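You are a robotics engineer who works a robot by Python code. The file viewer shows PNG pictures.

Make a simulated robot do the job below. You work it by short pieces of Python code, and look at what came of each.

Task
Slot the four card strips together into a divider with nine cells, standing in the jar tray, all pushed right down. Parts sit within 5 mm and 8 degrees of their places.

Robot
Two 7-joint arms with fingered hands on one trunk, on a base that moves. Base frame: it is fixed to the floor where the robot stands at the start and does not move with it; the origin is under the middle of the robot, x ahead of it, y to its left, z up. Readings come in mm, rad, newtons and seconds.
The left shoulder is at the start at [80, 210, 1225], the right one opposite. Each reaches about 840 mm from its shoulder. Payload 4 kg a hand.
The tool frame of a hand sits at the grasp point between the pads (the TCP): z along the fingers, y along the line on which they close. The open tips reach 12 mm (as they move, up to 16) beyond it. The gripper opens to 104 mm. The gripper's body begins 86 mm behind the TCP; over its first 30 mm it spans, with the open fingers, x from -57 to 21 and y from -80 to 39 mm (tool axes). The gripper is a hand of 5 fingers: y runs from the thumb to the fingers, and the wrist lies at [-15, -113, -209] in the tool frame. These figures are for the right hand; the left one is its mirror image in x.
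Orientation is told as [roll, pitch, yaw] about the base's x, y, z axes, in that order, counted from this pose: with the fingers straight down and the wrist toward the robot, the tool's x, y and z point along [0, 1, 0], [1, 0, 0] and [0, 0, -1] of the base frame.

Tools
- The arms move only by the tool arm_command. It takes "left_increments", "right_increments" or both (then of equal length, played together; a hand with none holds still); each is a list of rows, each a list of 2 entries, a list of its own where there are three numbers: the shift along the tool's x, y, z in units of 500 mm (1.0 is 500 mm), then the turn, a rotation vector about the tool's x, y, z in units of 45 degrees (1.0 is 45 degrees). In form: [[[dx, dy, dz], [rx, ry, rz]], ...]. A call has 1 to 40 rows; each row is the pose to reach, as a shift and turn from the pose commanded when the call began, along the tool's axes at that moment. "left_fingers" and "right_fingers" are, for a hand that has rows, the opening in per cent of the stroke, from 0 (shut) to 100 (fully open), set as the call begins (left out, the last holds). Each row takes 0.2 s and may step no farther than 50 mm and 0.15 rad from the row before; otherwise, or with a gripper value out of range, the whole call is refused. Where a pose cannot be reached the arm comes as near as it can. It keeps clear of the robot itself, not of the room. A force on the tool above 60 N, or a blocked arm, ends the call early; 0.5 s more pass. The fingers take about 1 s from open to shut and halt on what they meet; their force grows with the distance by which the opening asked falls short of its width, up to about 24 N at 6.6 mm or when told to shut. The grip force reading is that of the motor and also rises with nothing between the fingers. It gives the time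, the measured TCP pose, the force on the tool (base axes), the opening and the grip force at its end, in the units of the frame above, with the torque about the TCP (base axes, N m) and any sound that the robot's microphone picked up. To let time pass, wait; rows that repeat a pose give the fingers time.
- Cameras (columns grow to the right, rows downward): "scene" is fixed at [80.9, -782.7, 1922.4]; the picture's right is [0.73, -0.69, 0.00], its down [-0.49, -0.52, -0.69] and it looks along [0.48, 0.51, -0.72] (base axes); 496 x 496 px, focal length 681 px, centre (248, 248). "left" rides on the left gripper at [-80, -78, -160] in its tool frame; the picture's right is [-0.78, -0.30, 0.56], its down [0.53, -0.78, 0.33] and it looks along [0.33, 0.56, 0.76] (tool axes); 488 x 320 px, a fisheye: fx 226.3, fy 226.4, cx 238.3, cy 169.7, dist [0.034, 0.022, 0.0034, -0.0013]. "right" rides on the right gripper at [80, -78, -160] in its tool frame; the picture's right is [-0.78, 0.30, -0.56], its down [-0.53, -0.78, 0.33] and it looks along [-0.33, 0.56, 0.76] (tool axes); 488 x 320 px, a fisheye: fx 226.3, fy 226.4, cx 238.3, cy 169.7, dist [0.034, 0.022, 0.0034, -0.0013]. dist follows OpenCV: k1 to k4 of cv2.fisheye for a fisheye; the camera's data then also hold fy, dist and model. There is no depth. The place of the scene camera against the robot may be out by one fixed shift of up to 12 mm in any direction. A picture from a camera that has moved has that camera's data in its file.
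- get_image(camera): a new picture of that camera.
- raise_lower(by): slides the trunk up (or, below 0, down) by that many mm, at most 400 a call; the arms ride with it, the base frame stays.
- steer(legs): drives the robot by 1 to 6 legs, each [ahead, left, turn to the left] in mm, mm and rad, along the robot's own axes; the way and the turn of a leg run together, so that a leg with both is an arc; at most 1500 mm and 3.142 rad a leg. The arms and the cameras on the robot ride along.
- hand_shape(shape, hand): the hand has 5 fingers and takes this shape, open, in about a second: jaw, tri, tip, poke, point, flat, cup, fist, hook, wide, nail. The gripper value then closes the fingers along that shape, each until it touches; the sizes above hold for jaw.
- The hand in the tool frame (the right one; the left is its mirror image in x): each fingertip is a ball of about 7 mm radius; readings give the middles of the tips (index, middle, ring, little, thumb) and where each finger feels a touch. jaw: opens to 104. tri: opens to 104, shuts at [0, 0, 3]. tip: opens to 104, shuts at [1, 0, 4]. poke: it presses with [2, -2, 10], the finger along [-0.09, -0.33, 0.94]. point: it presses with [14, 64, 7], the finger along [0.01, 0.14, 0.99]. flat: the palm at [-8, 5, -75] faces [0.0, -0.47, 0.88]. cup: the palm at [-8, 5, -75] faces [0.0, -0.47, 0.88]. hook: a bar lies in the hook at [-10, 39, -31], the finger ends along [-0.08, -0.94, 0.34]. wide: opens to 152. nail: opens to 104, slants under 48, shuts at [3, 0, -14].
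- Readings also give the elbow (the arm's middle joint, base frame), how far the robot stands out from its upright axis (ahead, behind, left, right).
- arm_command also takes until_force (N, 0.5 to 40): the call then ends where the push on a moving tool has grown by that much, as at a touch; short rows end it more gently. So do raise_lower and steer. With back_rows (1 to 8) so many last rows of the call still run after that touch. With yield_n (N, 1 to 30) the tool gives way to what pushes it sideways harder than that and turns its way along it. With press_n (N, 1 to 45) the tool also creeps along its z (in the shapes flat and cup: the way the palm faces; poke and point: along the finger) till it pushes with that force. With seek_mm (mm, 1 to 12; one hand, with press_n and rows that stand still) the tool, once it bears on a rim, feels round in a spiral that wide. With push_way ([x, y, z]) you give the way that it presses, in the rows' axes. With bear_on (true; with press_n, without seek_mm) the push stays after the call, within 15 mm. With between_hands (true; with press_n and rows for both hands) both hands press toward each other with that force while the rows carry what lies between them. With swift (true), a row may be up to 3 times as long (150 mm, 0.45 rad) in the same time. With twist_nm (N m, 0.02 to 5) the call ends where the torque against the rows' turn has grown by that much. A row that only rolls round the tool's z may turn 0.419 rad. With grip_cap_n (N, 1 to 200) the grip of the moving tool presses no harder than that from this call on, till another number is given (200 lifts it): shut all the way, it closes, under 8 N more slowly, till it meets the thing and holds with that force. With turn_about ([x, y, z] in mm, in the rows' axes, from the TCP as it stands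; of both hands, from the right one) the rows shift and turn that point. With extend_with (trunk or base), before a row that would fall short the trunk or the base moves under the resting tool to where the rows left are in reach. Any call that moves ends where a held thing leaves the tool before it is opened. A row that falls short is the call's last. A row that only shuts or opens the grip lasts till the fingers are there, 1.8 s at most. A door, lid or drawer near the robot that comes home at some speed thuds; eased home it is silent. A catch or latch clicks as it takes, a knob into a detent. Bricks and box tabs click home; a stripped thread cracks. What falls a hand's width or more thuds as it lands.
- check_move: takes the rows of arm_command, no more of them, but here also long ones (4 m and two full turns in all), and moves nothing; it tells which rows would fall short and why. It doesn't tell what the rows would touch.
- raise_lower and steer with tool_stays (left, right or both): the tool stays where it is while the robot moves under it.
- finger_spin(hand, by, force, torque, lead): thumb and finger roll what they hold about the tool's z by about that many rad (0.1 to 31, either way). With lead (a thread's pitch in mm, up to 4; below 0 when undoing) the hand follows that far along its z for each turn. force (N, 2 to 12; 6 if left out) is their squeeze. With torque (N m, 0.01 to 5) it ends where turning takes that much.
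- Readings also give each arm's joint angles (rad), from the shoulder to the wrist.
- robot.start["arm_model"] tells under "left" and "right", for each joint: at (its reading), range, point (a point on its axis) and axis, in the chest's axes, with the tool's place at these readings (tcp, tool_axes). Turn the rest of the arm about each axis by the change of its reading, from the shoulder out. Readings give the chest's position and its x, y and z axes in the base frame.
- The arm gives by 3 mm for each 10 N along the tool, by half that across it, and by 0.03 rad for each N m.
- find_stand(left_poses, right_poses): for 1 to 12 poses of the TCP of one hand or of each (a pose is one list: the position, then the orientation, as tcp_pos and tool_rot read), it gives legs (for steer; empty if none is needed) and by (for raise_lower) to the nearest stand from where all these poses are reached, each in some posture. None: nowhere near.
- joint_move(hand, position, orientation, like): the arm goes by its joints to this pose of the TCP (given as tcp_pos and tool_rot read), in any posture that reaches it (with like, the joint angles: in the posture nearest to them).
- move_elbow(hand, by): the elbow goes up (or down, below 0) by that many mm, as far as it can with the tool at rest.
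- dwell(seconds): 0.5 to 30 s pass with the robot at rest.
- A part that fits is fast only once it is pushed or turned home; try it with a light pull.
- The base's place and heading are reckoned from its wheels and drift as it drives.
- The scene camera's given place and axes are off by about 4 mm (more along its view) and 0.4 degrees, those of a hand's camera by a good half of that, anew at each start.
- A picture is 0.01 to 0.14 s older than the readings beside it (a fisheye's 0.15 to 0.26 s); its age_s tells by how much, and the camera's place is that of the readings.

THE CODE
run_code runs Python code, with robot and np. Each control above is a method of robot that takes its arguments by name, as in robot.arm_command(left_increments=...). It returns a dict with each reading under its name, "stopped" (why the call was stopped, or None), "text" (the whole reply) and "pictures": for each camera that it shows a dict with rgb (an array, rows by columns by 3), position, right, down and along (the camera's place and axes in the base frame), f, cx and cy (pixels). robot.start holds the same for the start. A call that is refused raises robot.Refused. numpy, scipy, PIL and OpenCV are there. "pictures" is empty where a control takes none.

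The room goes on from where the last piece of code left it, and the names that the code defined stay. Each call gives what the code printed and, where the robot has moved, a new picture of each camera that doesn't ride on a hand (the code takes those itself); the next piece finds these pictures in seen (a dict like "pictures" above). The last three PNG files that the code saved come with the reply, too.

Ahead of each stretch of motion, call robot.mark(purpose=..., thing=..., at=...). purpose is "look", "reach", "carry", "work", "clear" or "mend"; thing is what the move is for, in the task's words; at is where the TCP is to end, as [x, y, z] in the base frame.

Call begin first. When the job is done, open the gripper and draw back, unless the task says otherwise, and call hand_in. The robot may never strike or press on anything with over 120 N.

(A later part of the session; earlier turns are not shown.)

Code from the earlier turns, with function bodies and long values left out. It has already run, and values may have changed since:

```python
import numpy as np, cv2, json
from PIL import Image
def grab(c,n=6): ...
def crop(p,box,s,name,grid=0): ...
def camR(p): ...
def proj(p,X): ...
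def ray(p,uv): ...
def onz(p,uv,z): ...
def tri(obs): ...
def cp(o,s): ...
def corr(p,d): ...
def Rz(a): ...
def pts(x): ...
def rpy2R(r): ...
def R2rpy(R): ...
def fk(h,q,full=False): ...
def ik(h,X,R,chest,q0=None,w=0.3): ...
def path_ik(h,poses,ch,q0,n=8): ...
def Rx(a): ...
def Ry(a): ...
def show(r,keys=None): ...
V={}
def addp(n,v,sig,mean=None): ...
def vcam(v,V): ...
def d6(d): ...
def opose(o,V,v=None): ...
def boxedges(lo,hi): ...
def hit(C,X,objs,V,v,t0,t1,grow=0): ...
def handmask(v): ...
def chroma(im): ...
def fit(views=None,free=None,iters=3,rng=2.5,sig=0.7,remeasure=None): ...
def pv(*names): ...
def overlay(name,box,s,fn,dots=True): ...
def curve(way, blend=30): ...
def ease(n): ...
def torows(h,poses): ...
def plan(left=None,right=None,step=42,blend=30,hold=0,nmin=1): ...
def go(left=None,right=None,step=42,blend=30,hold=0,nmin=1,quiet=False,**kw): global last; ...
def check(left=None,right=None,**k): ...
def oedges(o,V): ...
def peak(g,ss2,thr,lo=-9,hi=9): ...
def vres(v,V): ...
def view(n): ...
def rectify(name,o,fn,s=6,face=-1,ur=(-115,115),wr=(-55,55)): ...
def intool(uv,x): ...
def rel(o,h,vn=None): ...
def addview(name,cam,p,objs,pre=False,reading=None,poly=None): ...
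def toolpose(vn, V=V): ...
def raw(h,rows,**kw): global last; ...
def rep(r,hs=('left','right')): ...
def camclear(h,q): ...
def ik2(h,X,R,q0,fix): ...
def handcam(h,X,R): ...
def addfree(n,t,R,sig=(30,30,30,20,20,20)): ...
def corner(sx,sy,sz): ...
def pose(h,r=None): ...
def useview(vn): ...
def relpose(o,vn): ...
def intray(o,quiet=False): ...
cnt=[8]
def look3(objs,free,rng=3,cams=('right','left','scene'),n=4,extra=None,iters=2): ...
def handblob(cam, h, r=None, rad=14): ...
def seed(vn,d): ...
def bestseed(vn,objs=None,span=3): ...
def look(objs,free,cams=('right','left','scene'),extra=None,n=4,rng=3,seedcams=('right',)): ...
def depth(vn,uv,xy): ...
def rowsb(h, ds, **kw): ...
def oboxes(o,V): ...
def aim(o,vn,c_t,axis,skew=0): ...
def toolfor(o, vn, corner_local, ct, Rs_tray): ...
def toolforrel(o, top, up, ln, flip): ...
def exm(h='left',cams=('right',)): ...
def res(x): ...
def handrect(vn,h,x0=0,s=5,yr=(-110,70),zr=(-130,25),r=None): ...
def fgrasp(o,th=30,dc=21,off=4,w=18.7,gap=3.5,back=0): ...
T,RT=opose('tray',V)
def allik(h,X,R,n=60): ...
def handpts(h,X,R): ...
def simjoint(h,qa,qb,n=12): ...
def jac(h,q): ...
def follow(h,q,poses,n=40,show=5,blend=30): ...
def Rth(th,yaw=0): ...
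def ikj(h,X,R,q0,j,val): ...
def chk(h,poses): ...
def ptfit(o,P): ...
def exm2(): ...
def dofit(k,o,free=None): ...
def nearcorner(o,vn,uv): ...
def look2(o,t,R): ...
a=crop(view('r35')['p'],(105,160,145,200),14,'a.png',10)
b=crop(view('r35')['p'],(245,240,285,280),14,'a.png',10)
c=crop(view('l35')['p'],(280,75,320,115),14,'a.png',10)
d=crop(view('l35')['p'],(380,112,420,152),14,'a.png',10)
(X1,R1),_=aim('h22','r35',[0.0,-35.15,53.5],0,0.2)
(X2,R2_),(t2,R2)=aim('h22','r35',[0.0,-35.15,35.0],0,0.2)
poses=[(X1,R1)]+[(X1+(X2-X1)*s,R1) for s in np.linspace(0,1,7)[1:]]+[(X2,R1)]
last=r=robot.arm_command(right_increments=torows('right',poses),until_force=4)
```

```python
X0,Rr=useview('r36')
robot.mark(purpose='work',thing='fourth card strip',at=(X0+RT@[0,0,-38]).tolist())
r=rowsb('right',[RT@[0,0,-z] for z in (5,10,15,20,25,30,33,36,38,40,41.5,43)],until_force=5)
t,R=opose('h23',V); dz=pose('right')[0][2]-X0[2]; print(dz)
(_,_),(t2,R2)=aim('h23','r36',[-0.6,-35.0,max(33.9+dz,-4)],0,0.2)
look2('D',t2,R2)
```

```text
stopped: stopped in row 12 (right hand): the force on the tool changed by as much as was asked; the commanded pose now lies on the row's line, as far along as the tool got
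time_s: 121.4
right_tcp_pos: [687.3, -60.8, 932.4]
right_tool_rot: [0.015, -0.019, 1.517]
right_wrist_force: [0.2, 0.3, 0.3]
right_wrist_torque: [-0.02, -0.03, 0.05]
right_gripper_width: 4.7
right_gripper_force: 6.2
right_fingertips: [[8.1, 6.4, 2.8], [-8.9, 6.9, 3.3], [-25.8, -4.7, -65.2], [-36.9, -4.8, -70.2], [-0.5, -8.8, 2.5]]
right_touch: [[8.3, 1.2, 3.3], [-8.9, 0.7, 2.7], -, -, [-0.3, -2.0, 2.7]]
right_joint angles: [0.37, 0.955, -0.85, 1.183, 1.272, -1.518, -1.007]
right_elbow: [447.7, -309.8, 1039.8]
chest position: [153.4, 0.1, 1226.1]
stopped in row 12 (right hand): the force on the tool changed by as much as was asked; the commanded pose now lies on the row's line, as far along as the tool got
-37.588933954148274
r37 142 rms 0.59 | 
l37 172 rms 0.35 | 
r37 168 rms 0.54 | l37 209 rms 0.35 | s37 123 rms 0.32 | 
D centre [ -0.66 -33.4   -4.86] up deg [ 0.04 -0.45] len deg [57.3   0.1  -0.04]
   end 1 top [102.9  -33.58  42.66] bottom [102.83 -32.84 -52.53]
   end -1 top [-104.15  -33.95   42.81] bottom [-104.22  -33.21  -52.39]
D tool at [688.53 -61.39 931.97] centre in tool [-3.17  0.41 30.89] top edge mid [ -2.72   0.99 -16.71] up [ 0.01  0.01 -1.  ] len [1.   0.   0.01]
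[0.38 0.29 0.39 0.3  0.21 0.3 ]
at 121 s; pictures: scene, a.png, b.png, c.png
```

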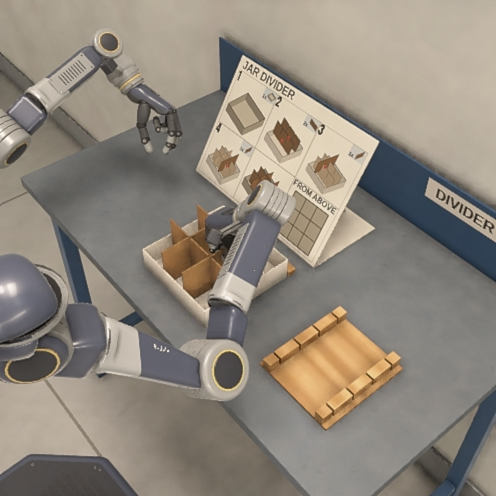

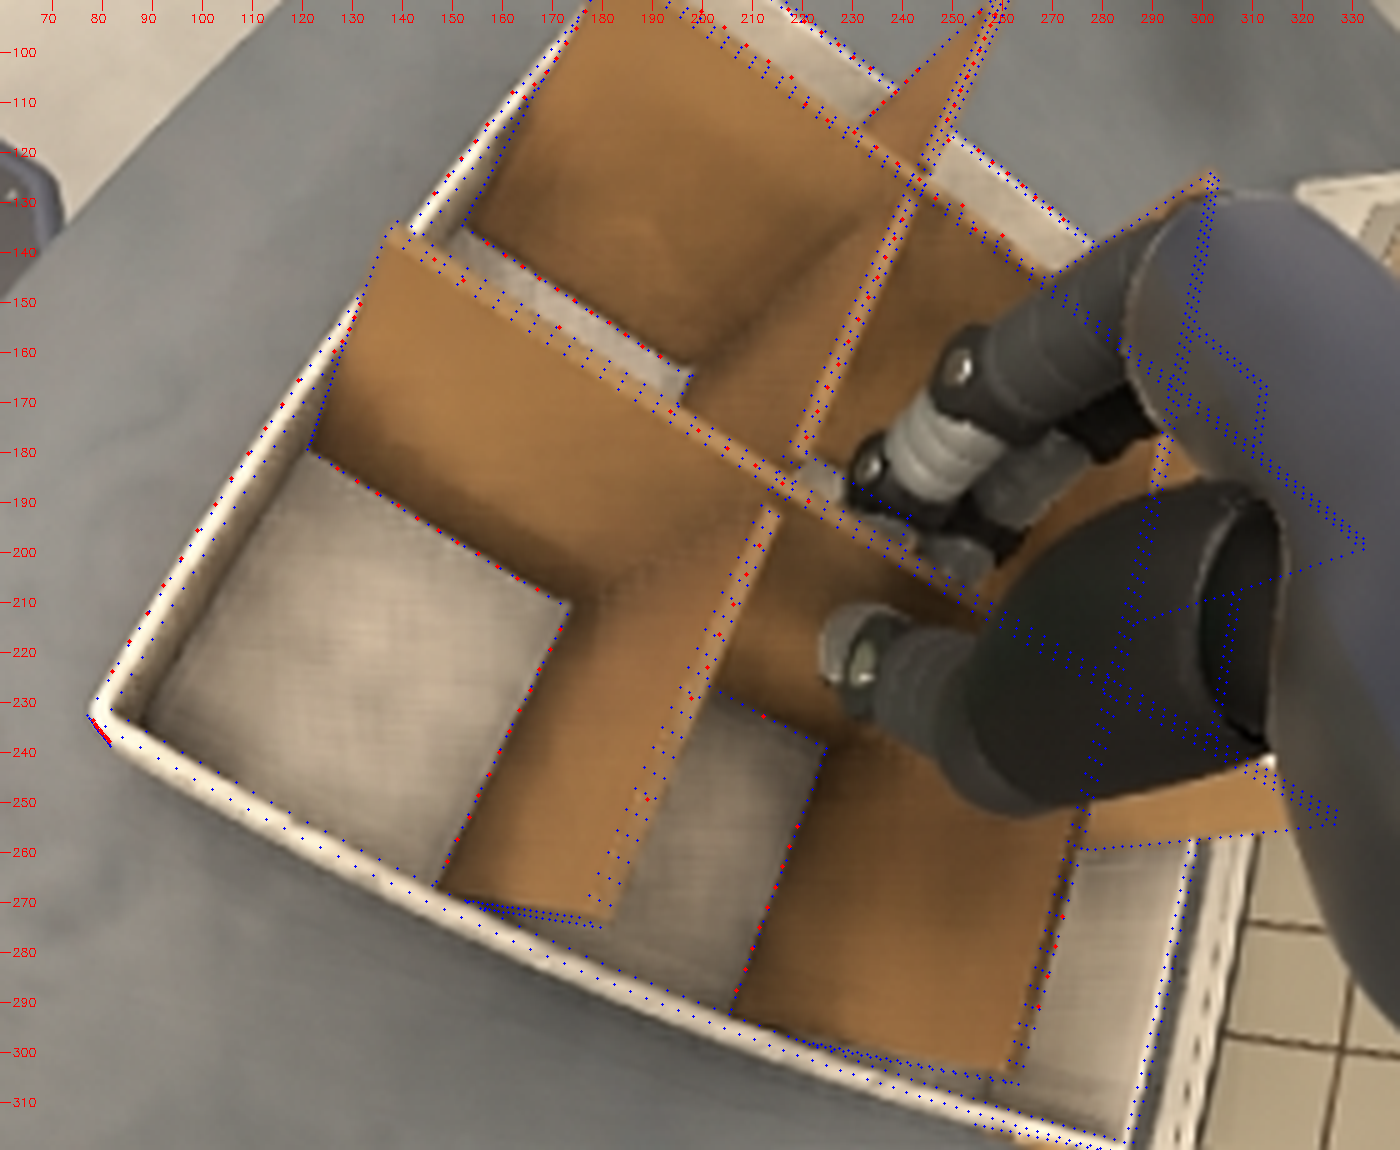

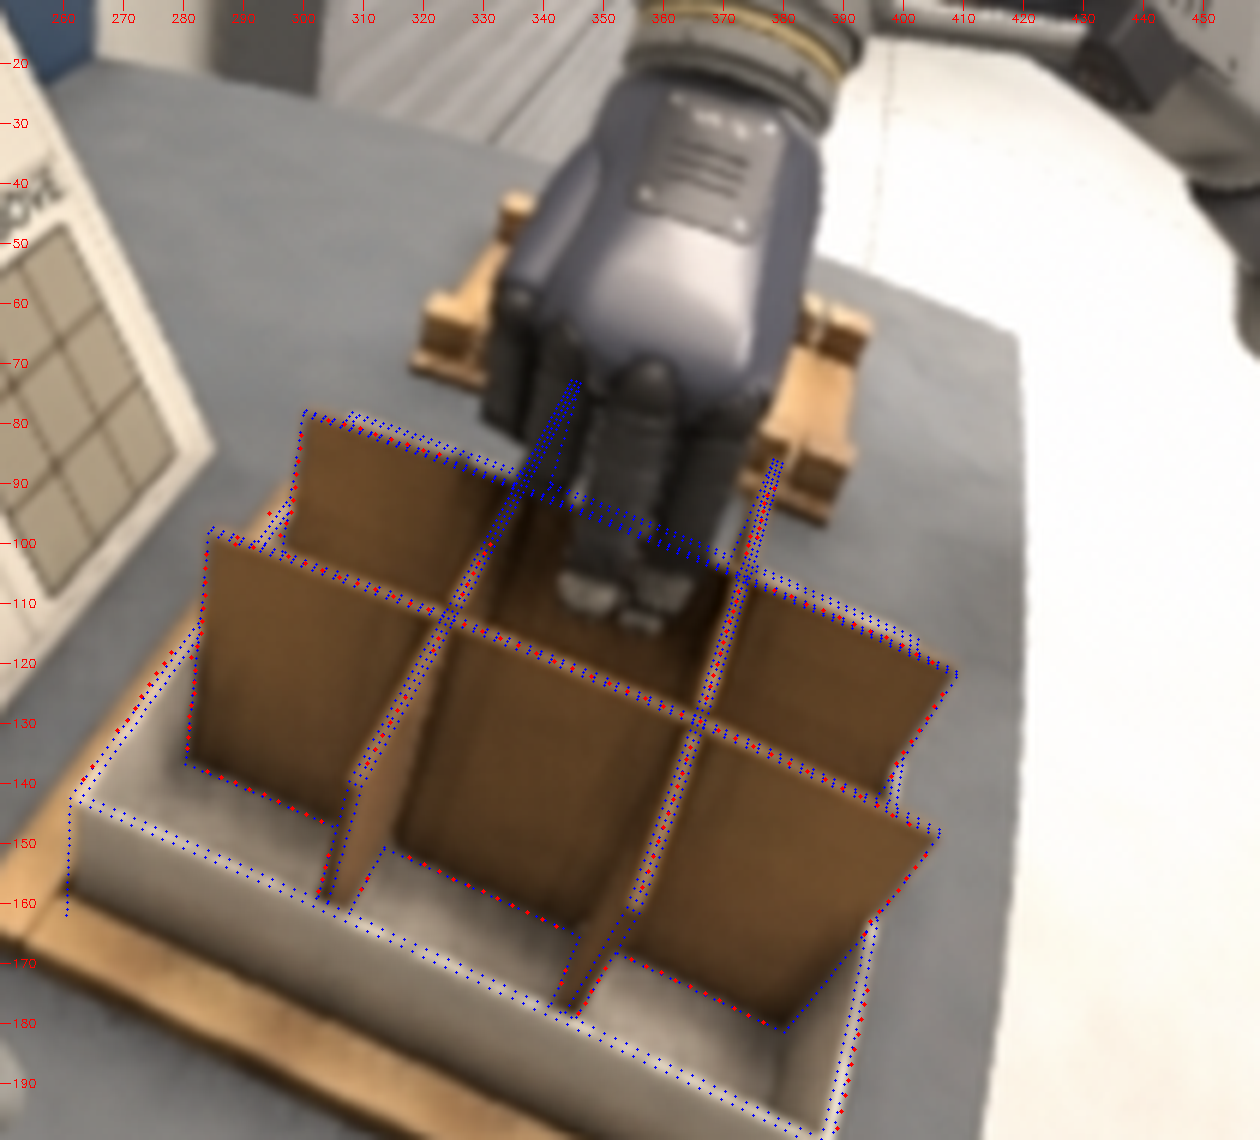

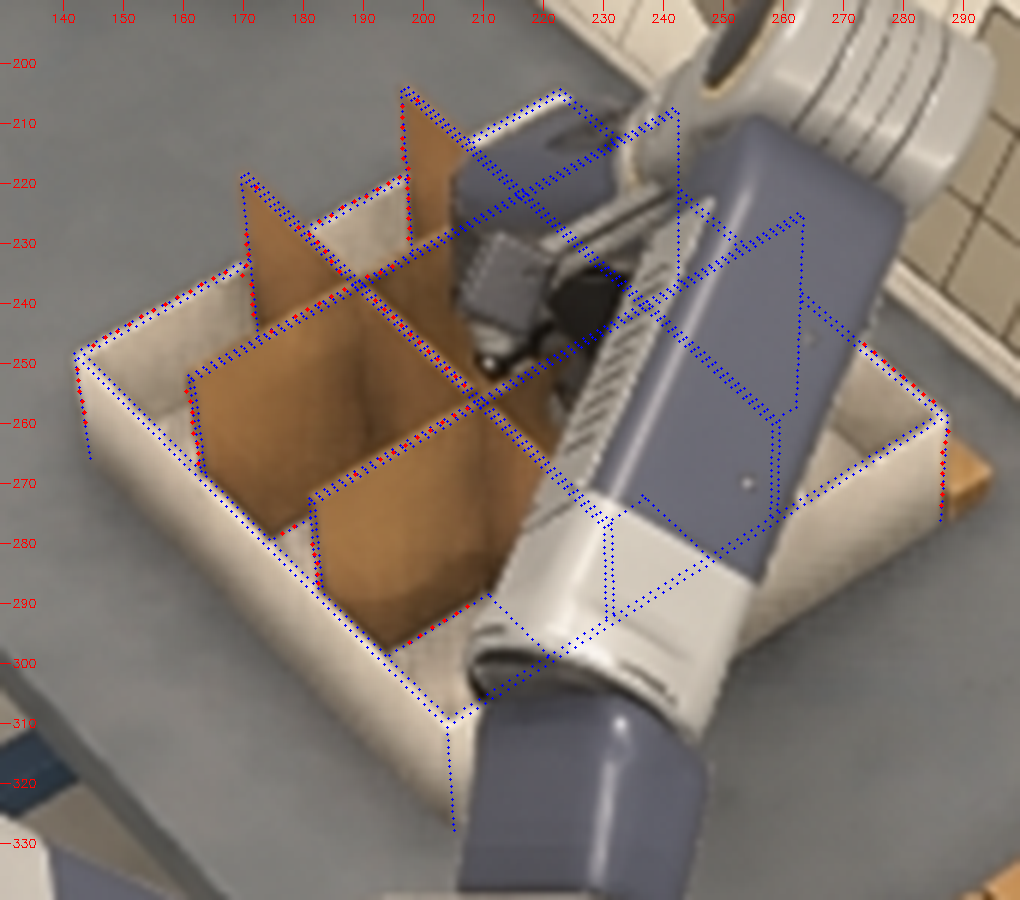

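```python
XE=np.array([700,-290,1020.]); RE=rpy2R([0.5,0.0,0.6])
robot.mark(purpose='clear',thing='fourth card strip',at=XE.tolist())
r=raw('right',[[0,0,0]],right_fingers=12)
Xr,Rr=pose('right')
r=go(right=[(Xr+[0,0,80],Rr),(XE,RE)],blend=25,hold=1,right_fingers=30)
cnt[0]+=1; k=cnt[0]; print(k)
for c in ('right','left','scene'): addview(c[0]+str(k),c,grab(c,5),['tray','A','B','C','D'],reading=last)
view('s%d'%k)['extra']=handblob(vcam(view('s26'),V),'right')
for nm in ('r%d'%k,'l%d'%k):
    bestseed(nm,['tray','A','B','C','D'],2.0); fit([nm],['v_'+nm],rng=2.5,iters=2)
for o in 'ABCD':
    t,R=opose(o,V); addfree(o+'f',t,R,(3,3,3,2,2,2))
for c in 'rls': view(c+str(k))['objs']=['tray','Af','Bf','Cf','Df']
fit([c+str(k) for c in 'rls'],['Af','Bf','Cf','Df','v_r%d'%k,'v_l%d'%k],rng=2,iters=3)
for o in 'ABCD': intray(o+'f')
crop(view('r%d'%k)['p'],(50,40,260,230),6,'a.png'); crop(view('l%d'%k)['p'],(240,55,430,230),6,'b.png'); crop(view('s%d'%k)['p'],(130,185,305,335),7,'c.png')
```

```text
stopped: None
time_s: 122.7
right_tcp_pos: [686.8, -59.6, 930.6]
right_tool_rot: [0.015, -0.019, 1.517]
right_wrist_force: [0.5, -0.8, -0.2]
right_mean force: [0.06, 0.13, 0.65]
right_wrist_torque: [-0.01, -0.01, 0.02]
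right_gripper_width: 11.5
right_gripper_force: 0.0
right_fingertips: [[8.8, 12.8, 2.5], [-8.9, 12.8, 3.2], [-25.5, -6.9, -57.6], [-37.2, -6.4, -64.6], [-1.2, -13.7, 2.8]]
right_joint angles: [0.37, 0.955, -0.85, 1.183, 1.271, -1.518, -1.007]
right_elbow: [442.5, -311.9, 1040.2]
chest position: [153.6, 0.1, 1226.1]
stopped: None
time_s: 126.4
right_tcp_pos: [698.8, -291.1, 1021.8]
right_tool_rot: [0.499, -0.003, 0.595]
right_wrist_force: [-0.4, -0.1, 0.2]
right_wrist_torque: [0.04, 0.02, -0.01]
right_gripper_width: 28.5
right_gripper_force: 0.1
right_fingertips: [[9.1, 23.9, 3.9], [-8.9, 22.8, 4.0], [-24.6, -6.8, -55.1], [-36.3, -8.1, -61.9], [-0.9, -24.1, 2.7]]
right_joint angles: [0.778, 1.065, -0.585, 1.052, 1.346, -1.728, -0.428]
right_elbow: [398.6, -397.0, 1063.6]
right joints allow a turn about the tool's z of: [2.618, -0.873]
chest position: [152.6, -0.3, 1225.2]
38
r38 232 rms 0.3 | 
l38 250 rms 0.35 | 
r38 213 rms 0.22 | l38 257 rms 0.31 | s38 258 rms 0.28 | 
Af centre [34.39  1.15 -3.89] up deg [-0.07  0.46] len deg [ 0.86 57.29 -0.46]
   end 1 top [ 35.88 105.04  42.88] bottom [ 36.   104.28 -52.31]
   end -1 top [  32.77 -101.98   44.54] bottom [  32.89 -102.75  -50.66]
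Bf centre [-35.08   1.65  -4.37] up deg [-0.2 -0. ] len deg [ 0.83 57.29  0.  ]
   end 1 top [-33.75 105.16  43.23] bottom [-33.42 105.17 -51.97]
   end -1 top [ -36.75 -101.87   43.22] bottom [ -36.41 -101.86  -51.98]
Cf centre [ 0.17 35.63 -4.18] up deg [0.26 0.81] len deg [57.3   0.11 -0.26]
   end 1 top [103.91  36.5   42.94] bottom [103.48  35.15 -52.24]
   end -1 top [-103.14   36.1    43.89] bottom [-103.57   34.75  -51.3 ]
Df centre [ -0.17 -32.8   -5.08] up deg [ 0.16 -0.08] len deg [57.3   0.18 -0.16]
   end 1 top [103.49 -32.56  42.23] bottom [103.22 -32.42 -52.97]
   end -1 top [-103.56  -33.19   42.81] bottom [-103.83  -33.05  -52.39]
at 126 s; pictures: scene, a.png, b.png, c.png
```

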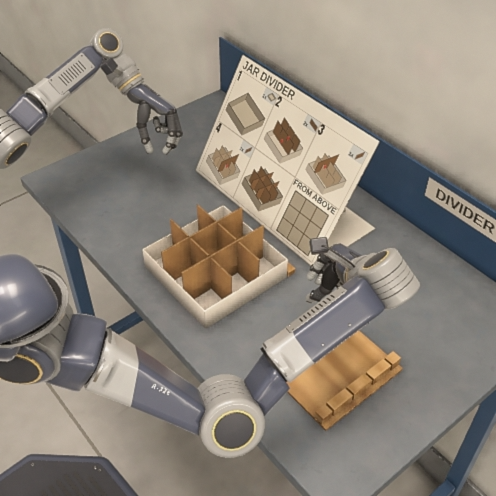

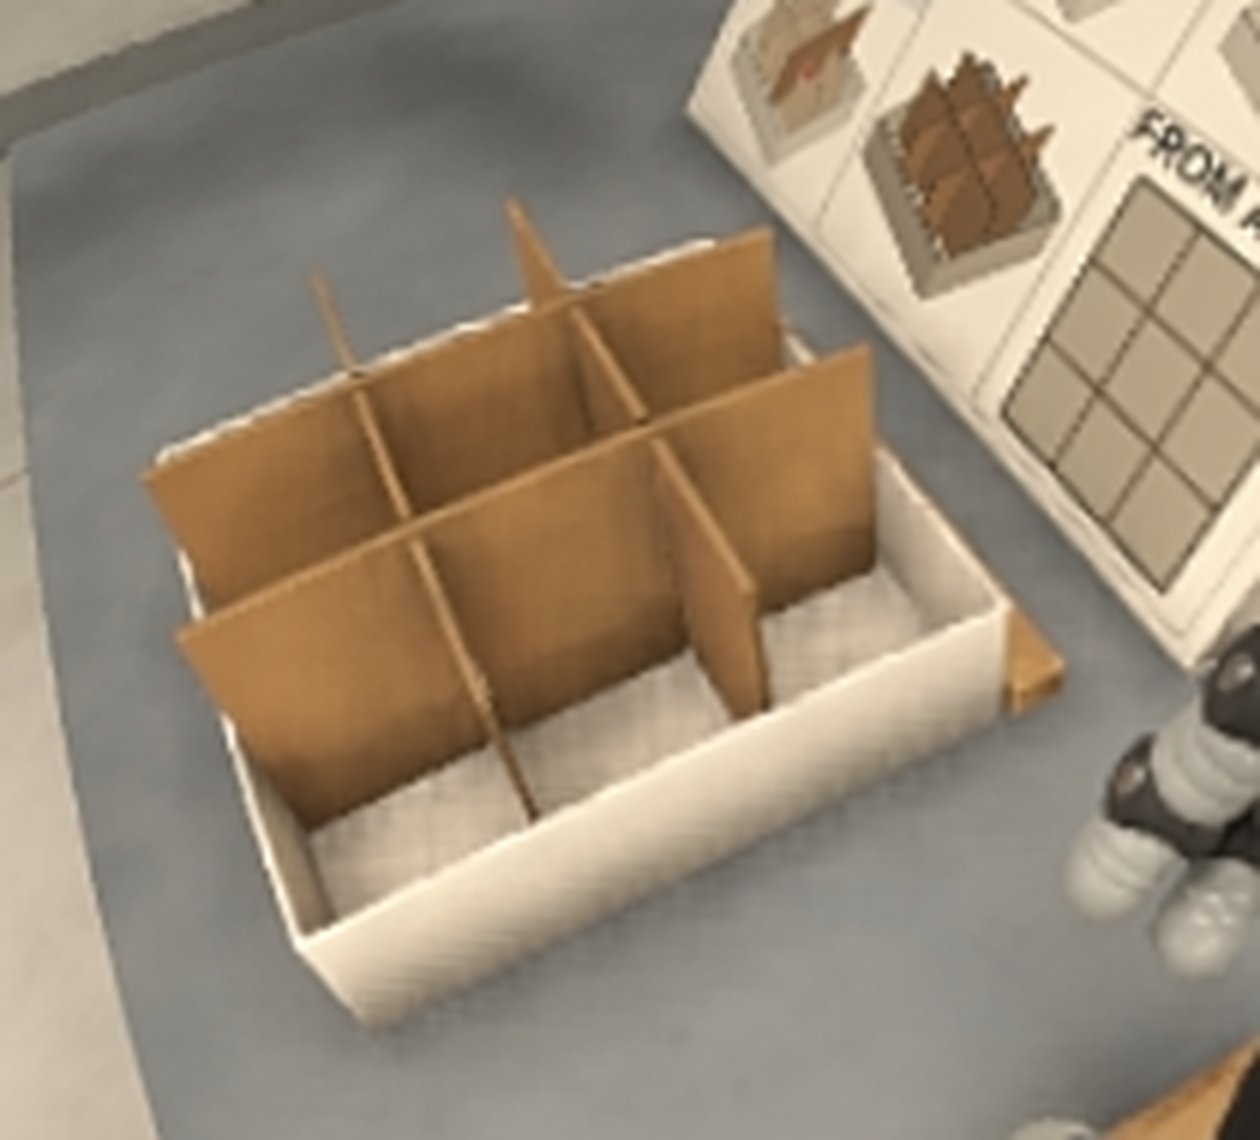

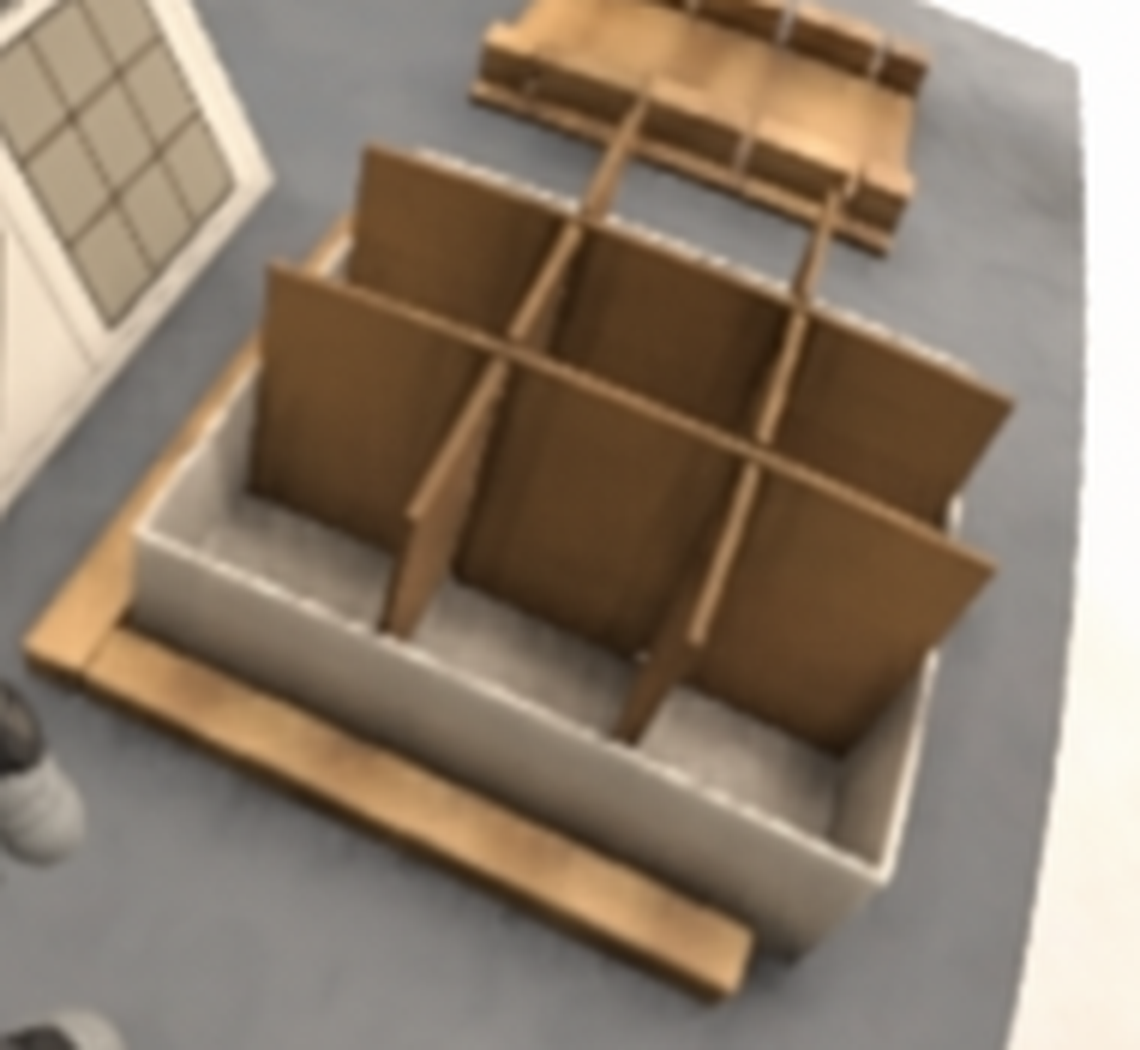

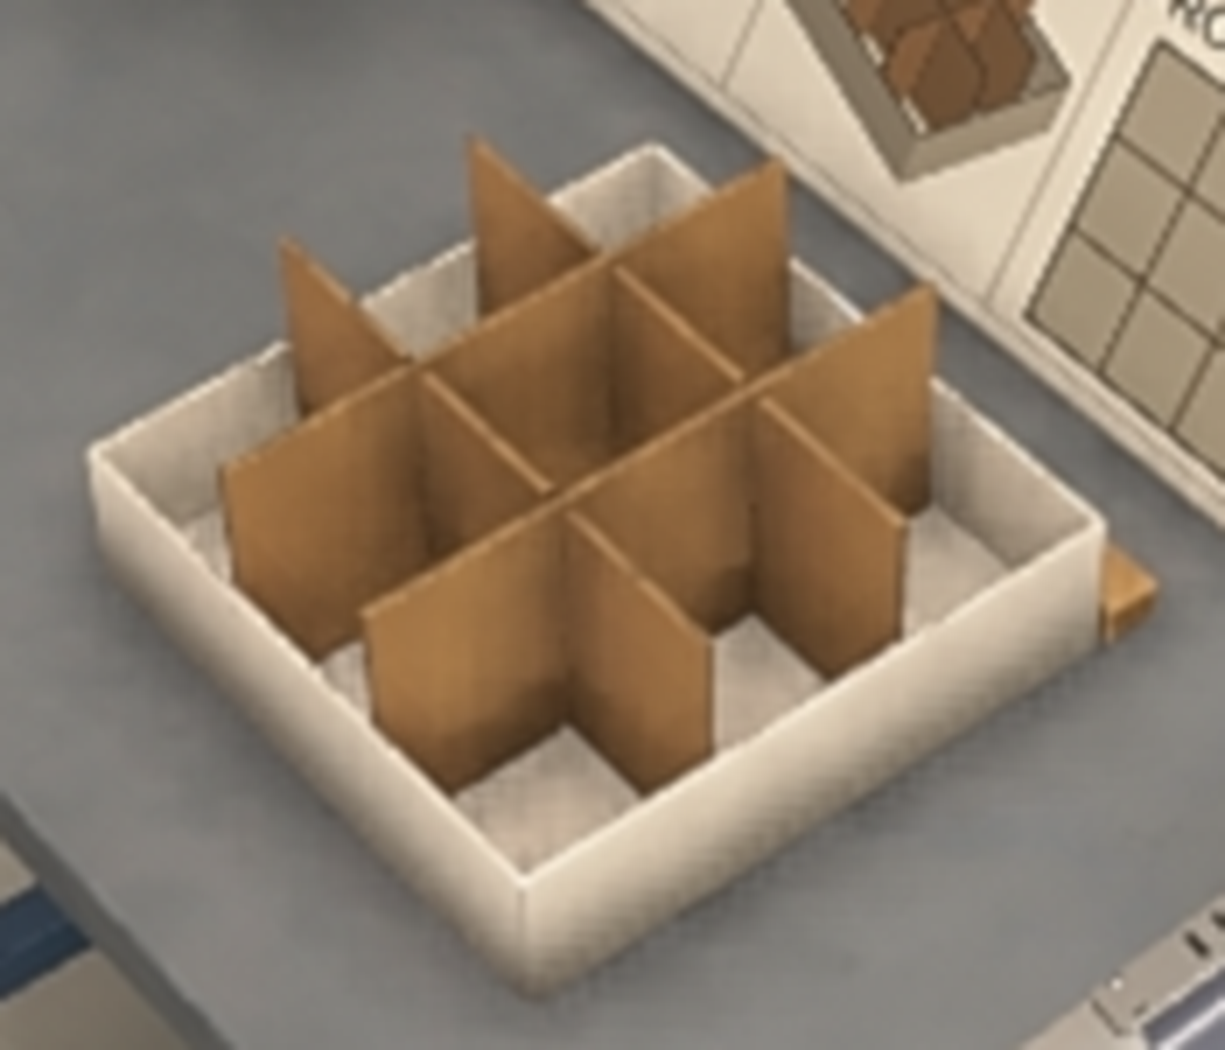

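```python
p0=robot.start['pictures']['scene']; p1=view('s38')['p']
a=crop(p0,(120,40,420,440),2,'a.png',20); b=crop(p1,(120,40,420,440),2,'a.png',20)
Image.fromarray(np.hstack([a,b])).save('a.png')
g=lambda p: p['rgb'].astype(np.float32).mean(2)
for nm,(x0,y0,x1,y1) in dict(tray=(185,295,225,332),rack=(312,405,345,435),card=(235,55,300,110)).items():
    m=cv2.matchTemplate(g(p1)[y0-8:y1+8,x0-8:x1+8],g(p0)[y0:y1,x0:x1],cv2.TM_CCOEFF_NORMED); j=np.unravel_index(m.argmax(),m.shape); print(nm,'shift px',j[1]-8,j[0]-8,round(float(m.max()),2))
```

```text
tray shift px 1 3 0.9
rack shift px 0 0 0.59
card shift px 0 0 1.0
at 126 s; pictures: a.png
```

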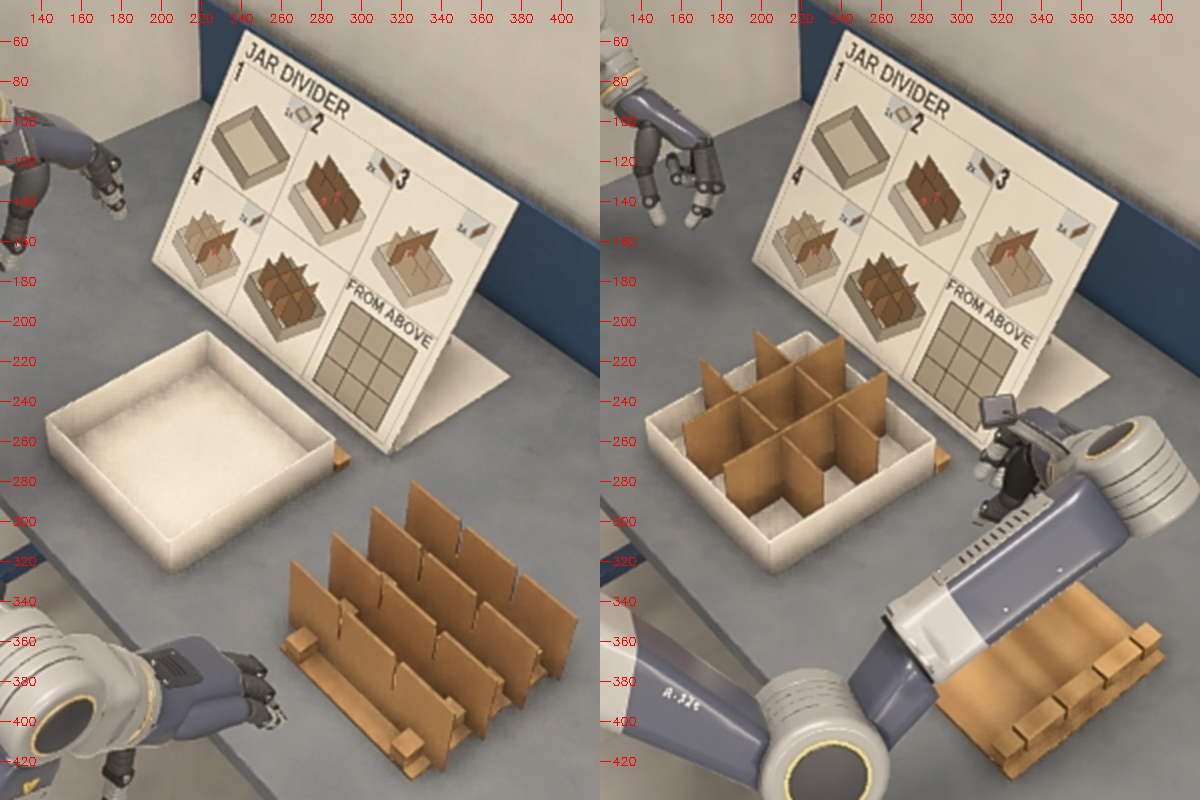

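Request:
hand_in()

```text
Handed in.
```

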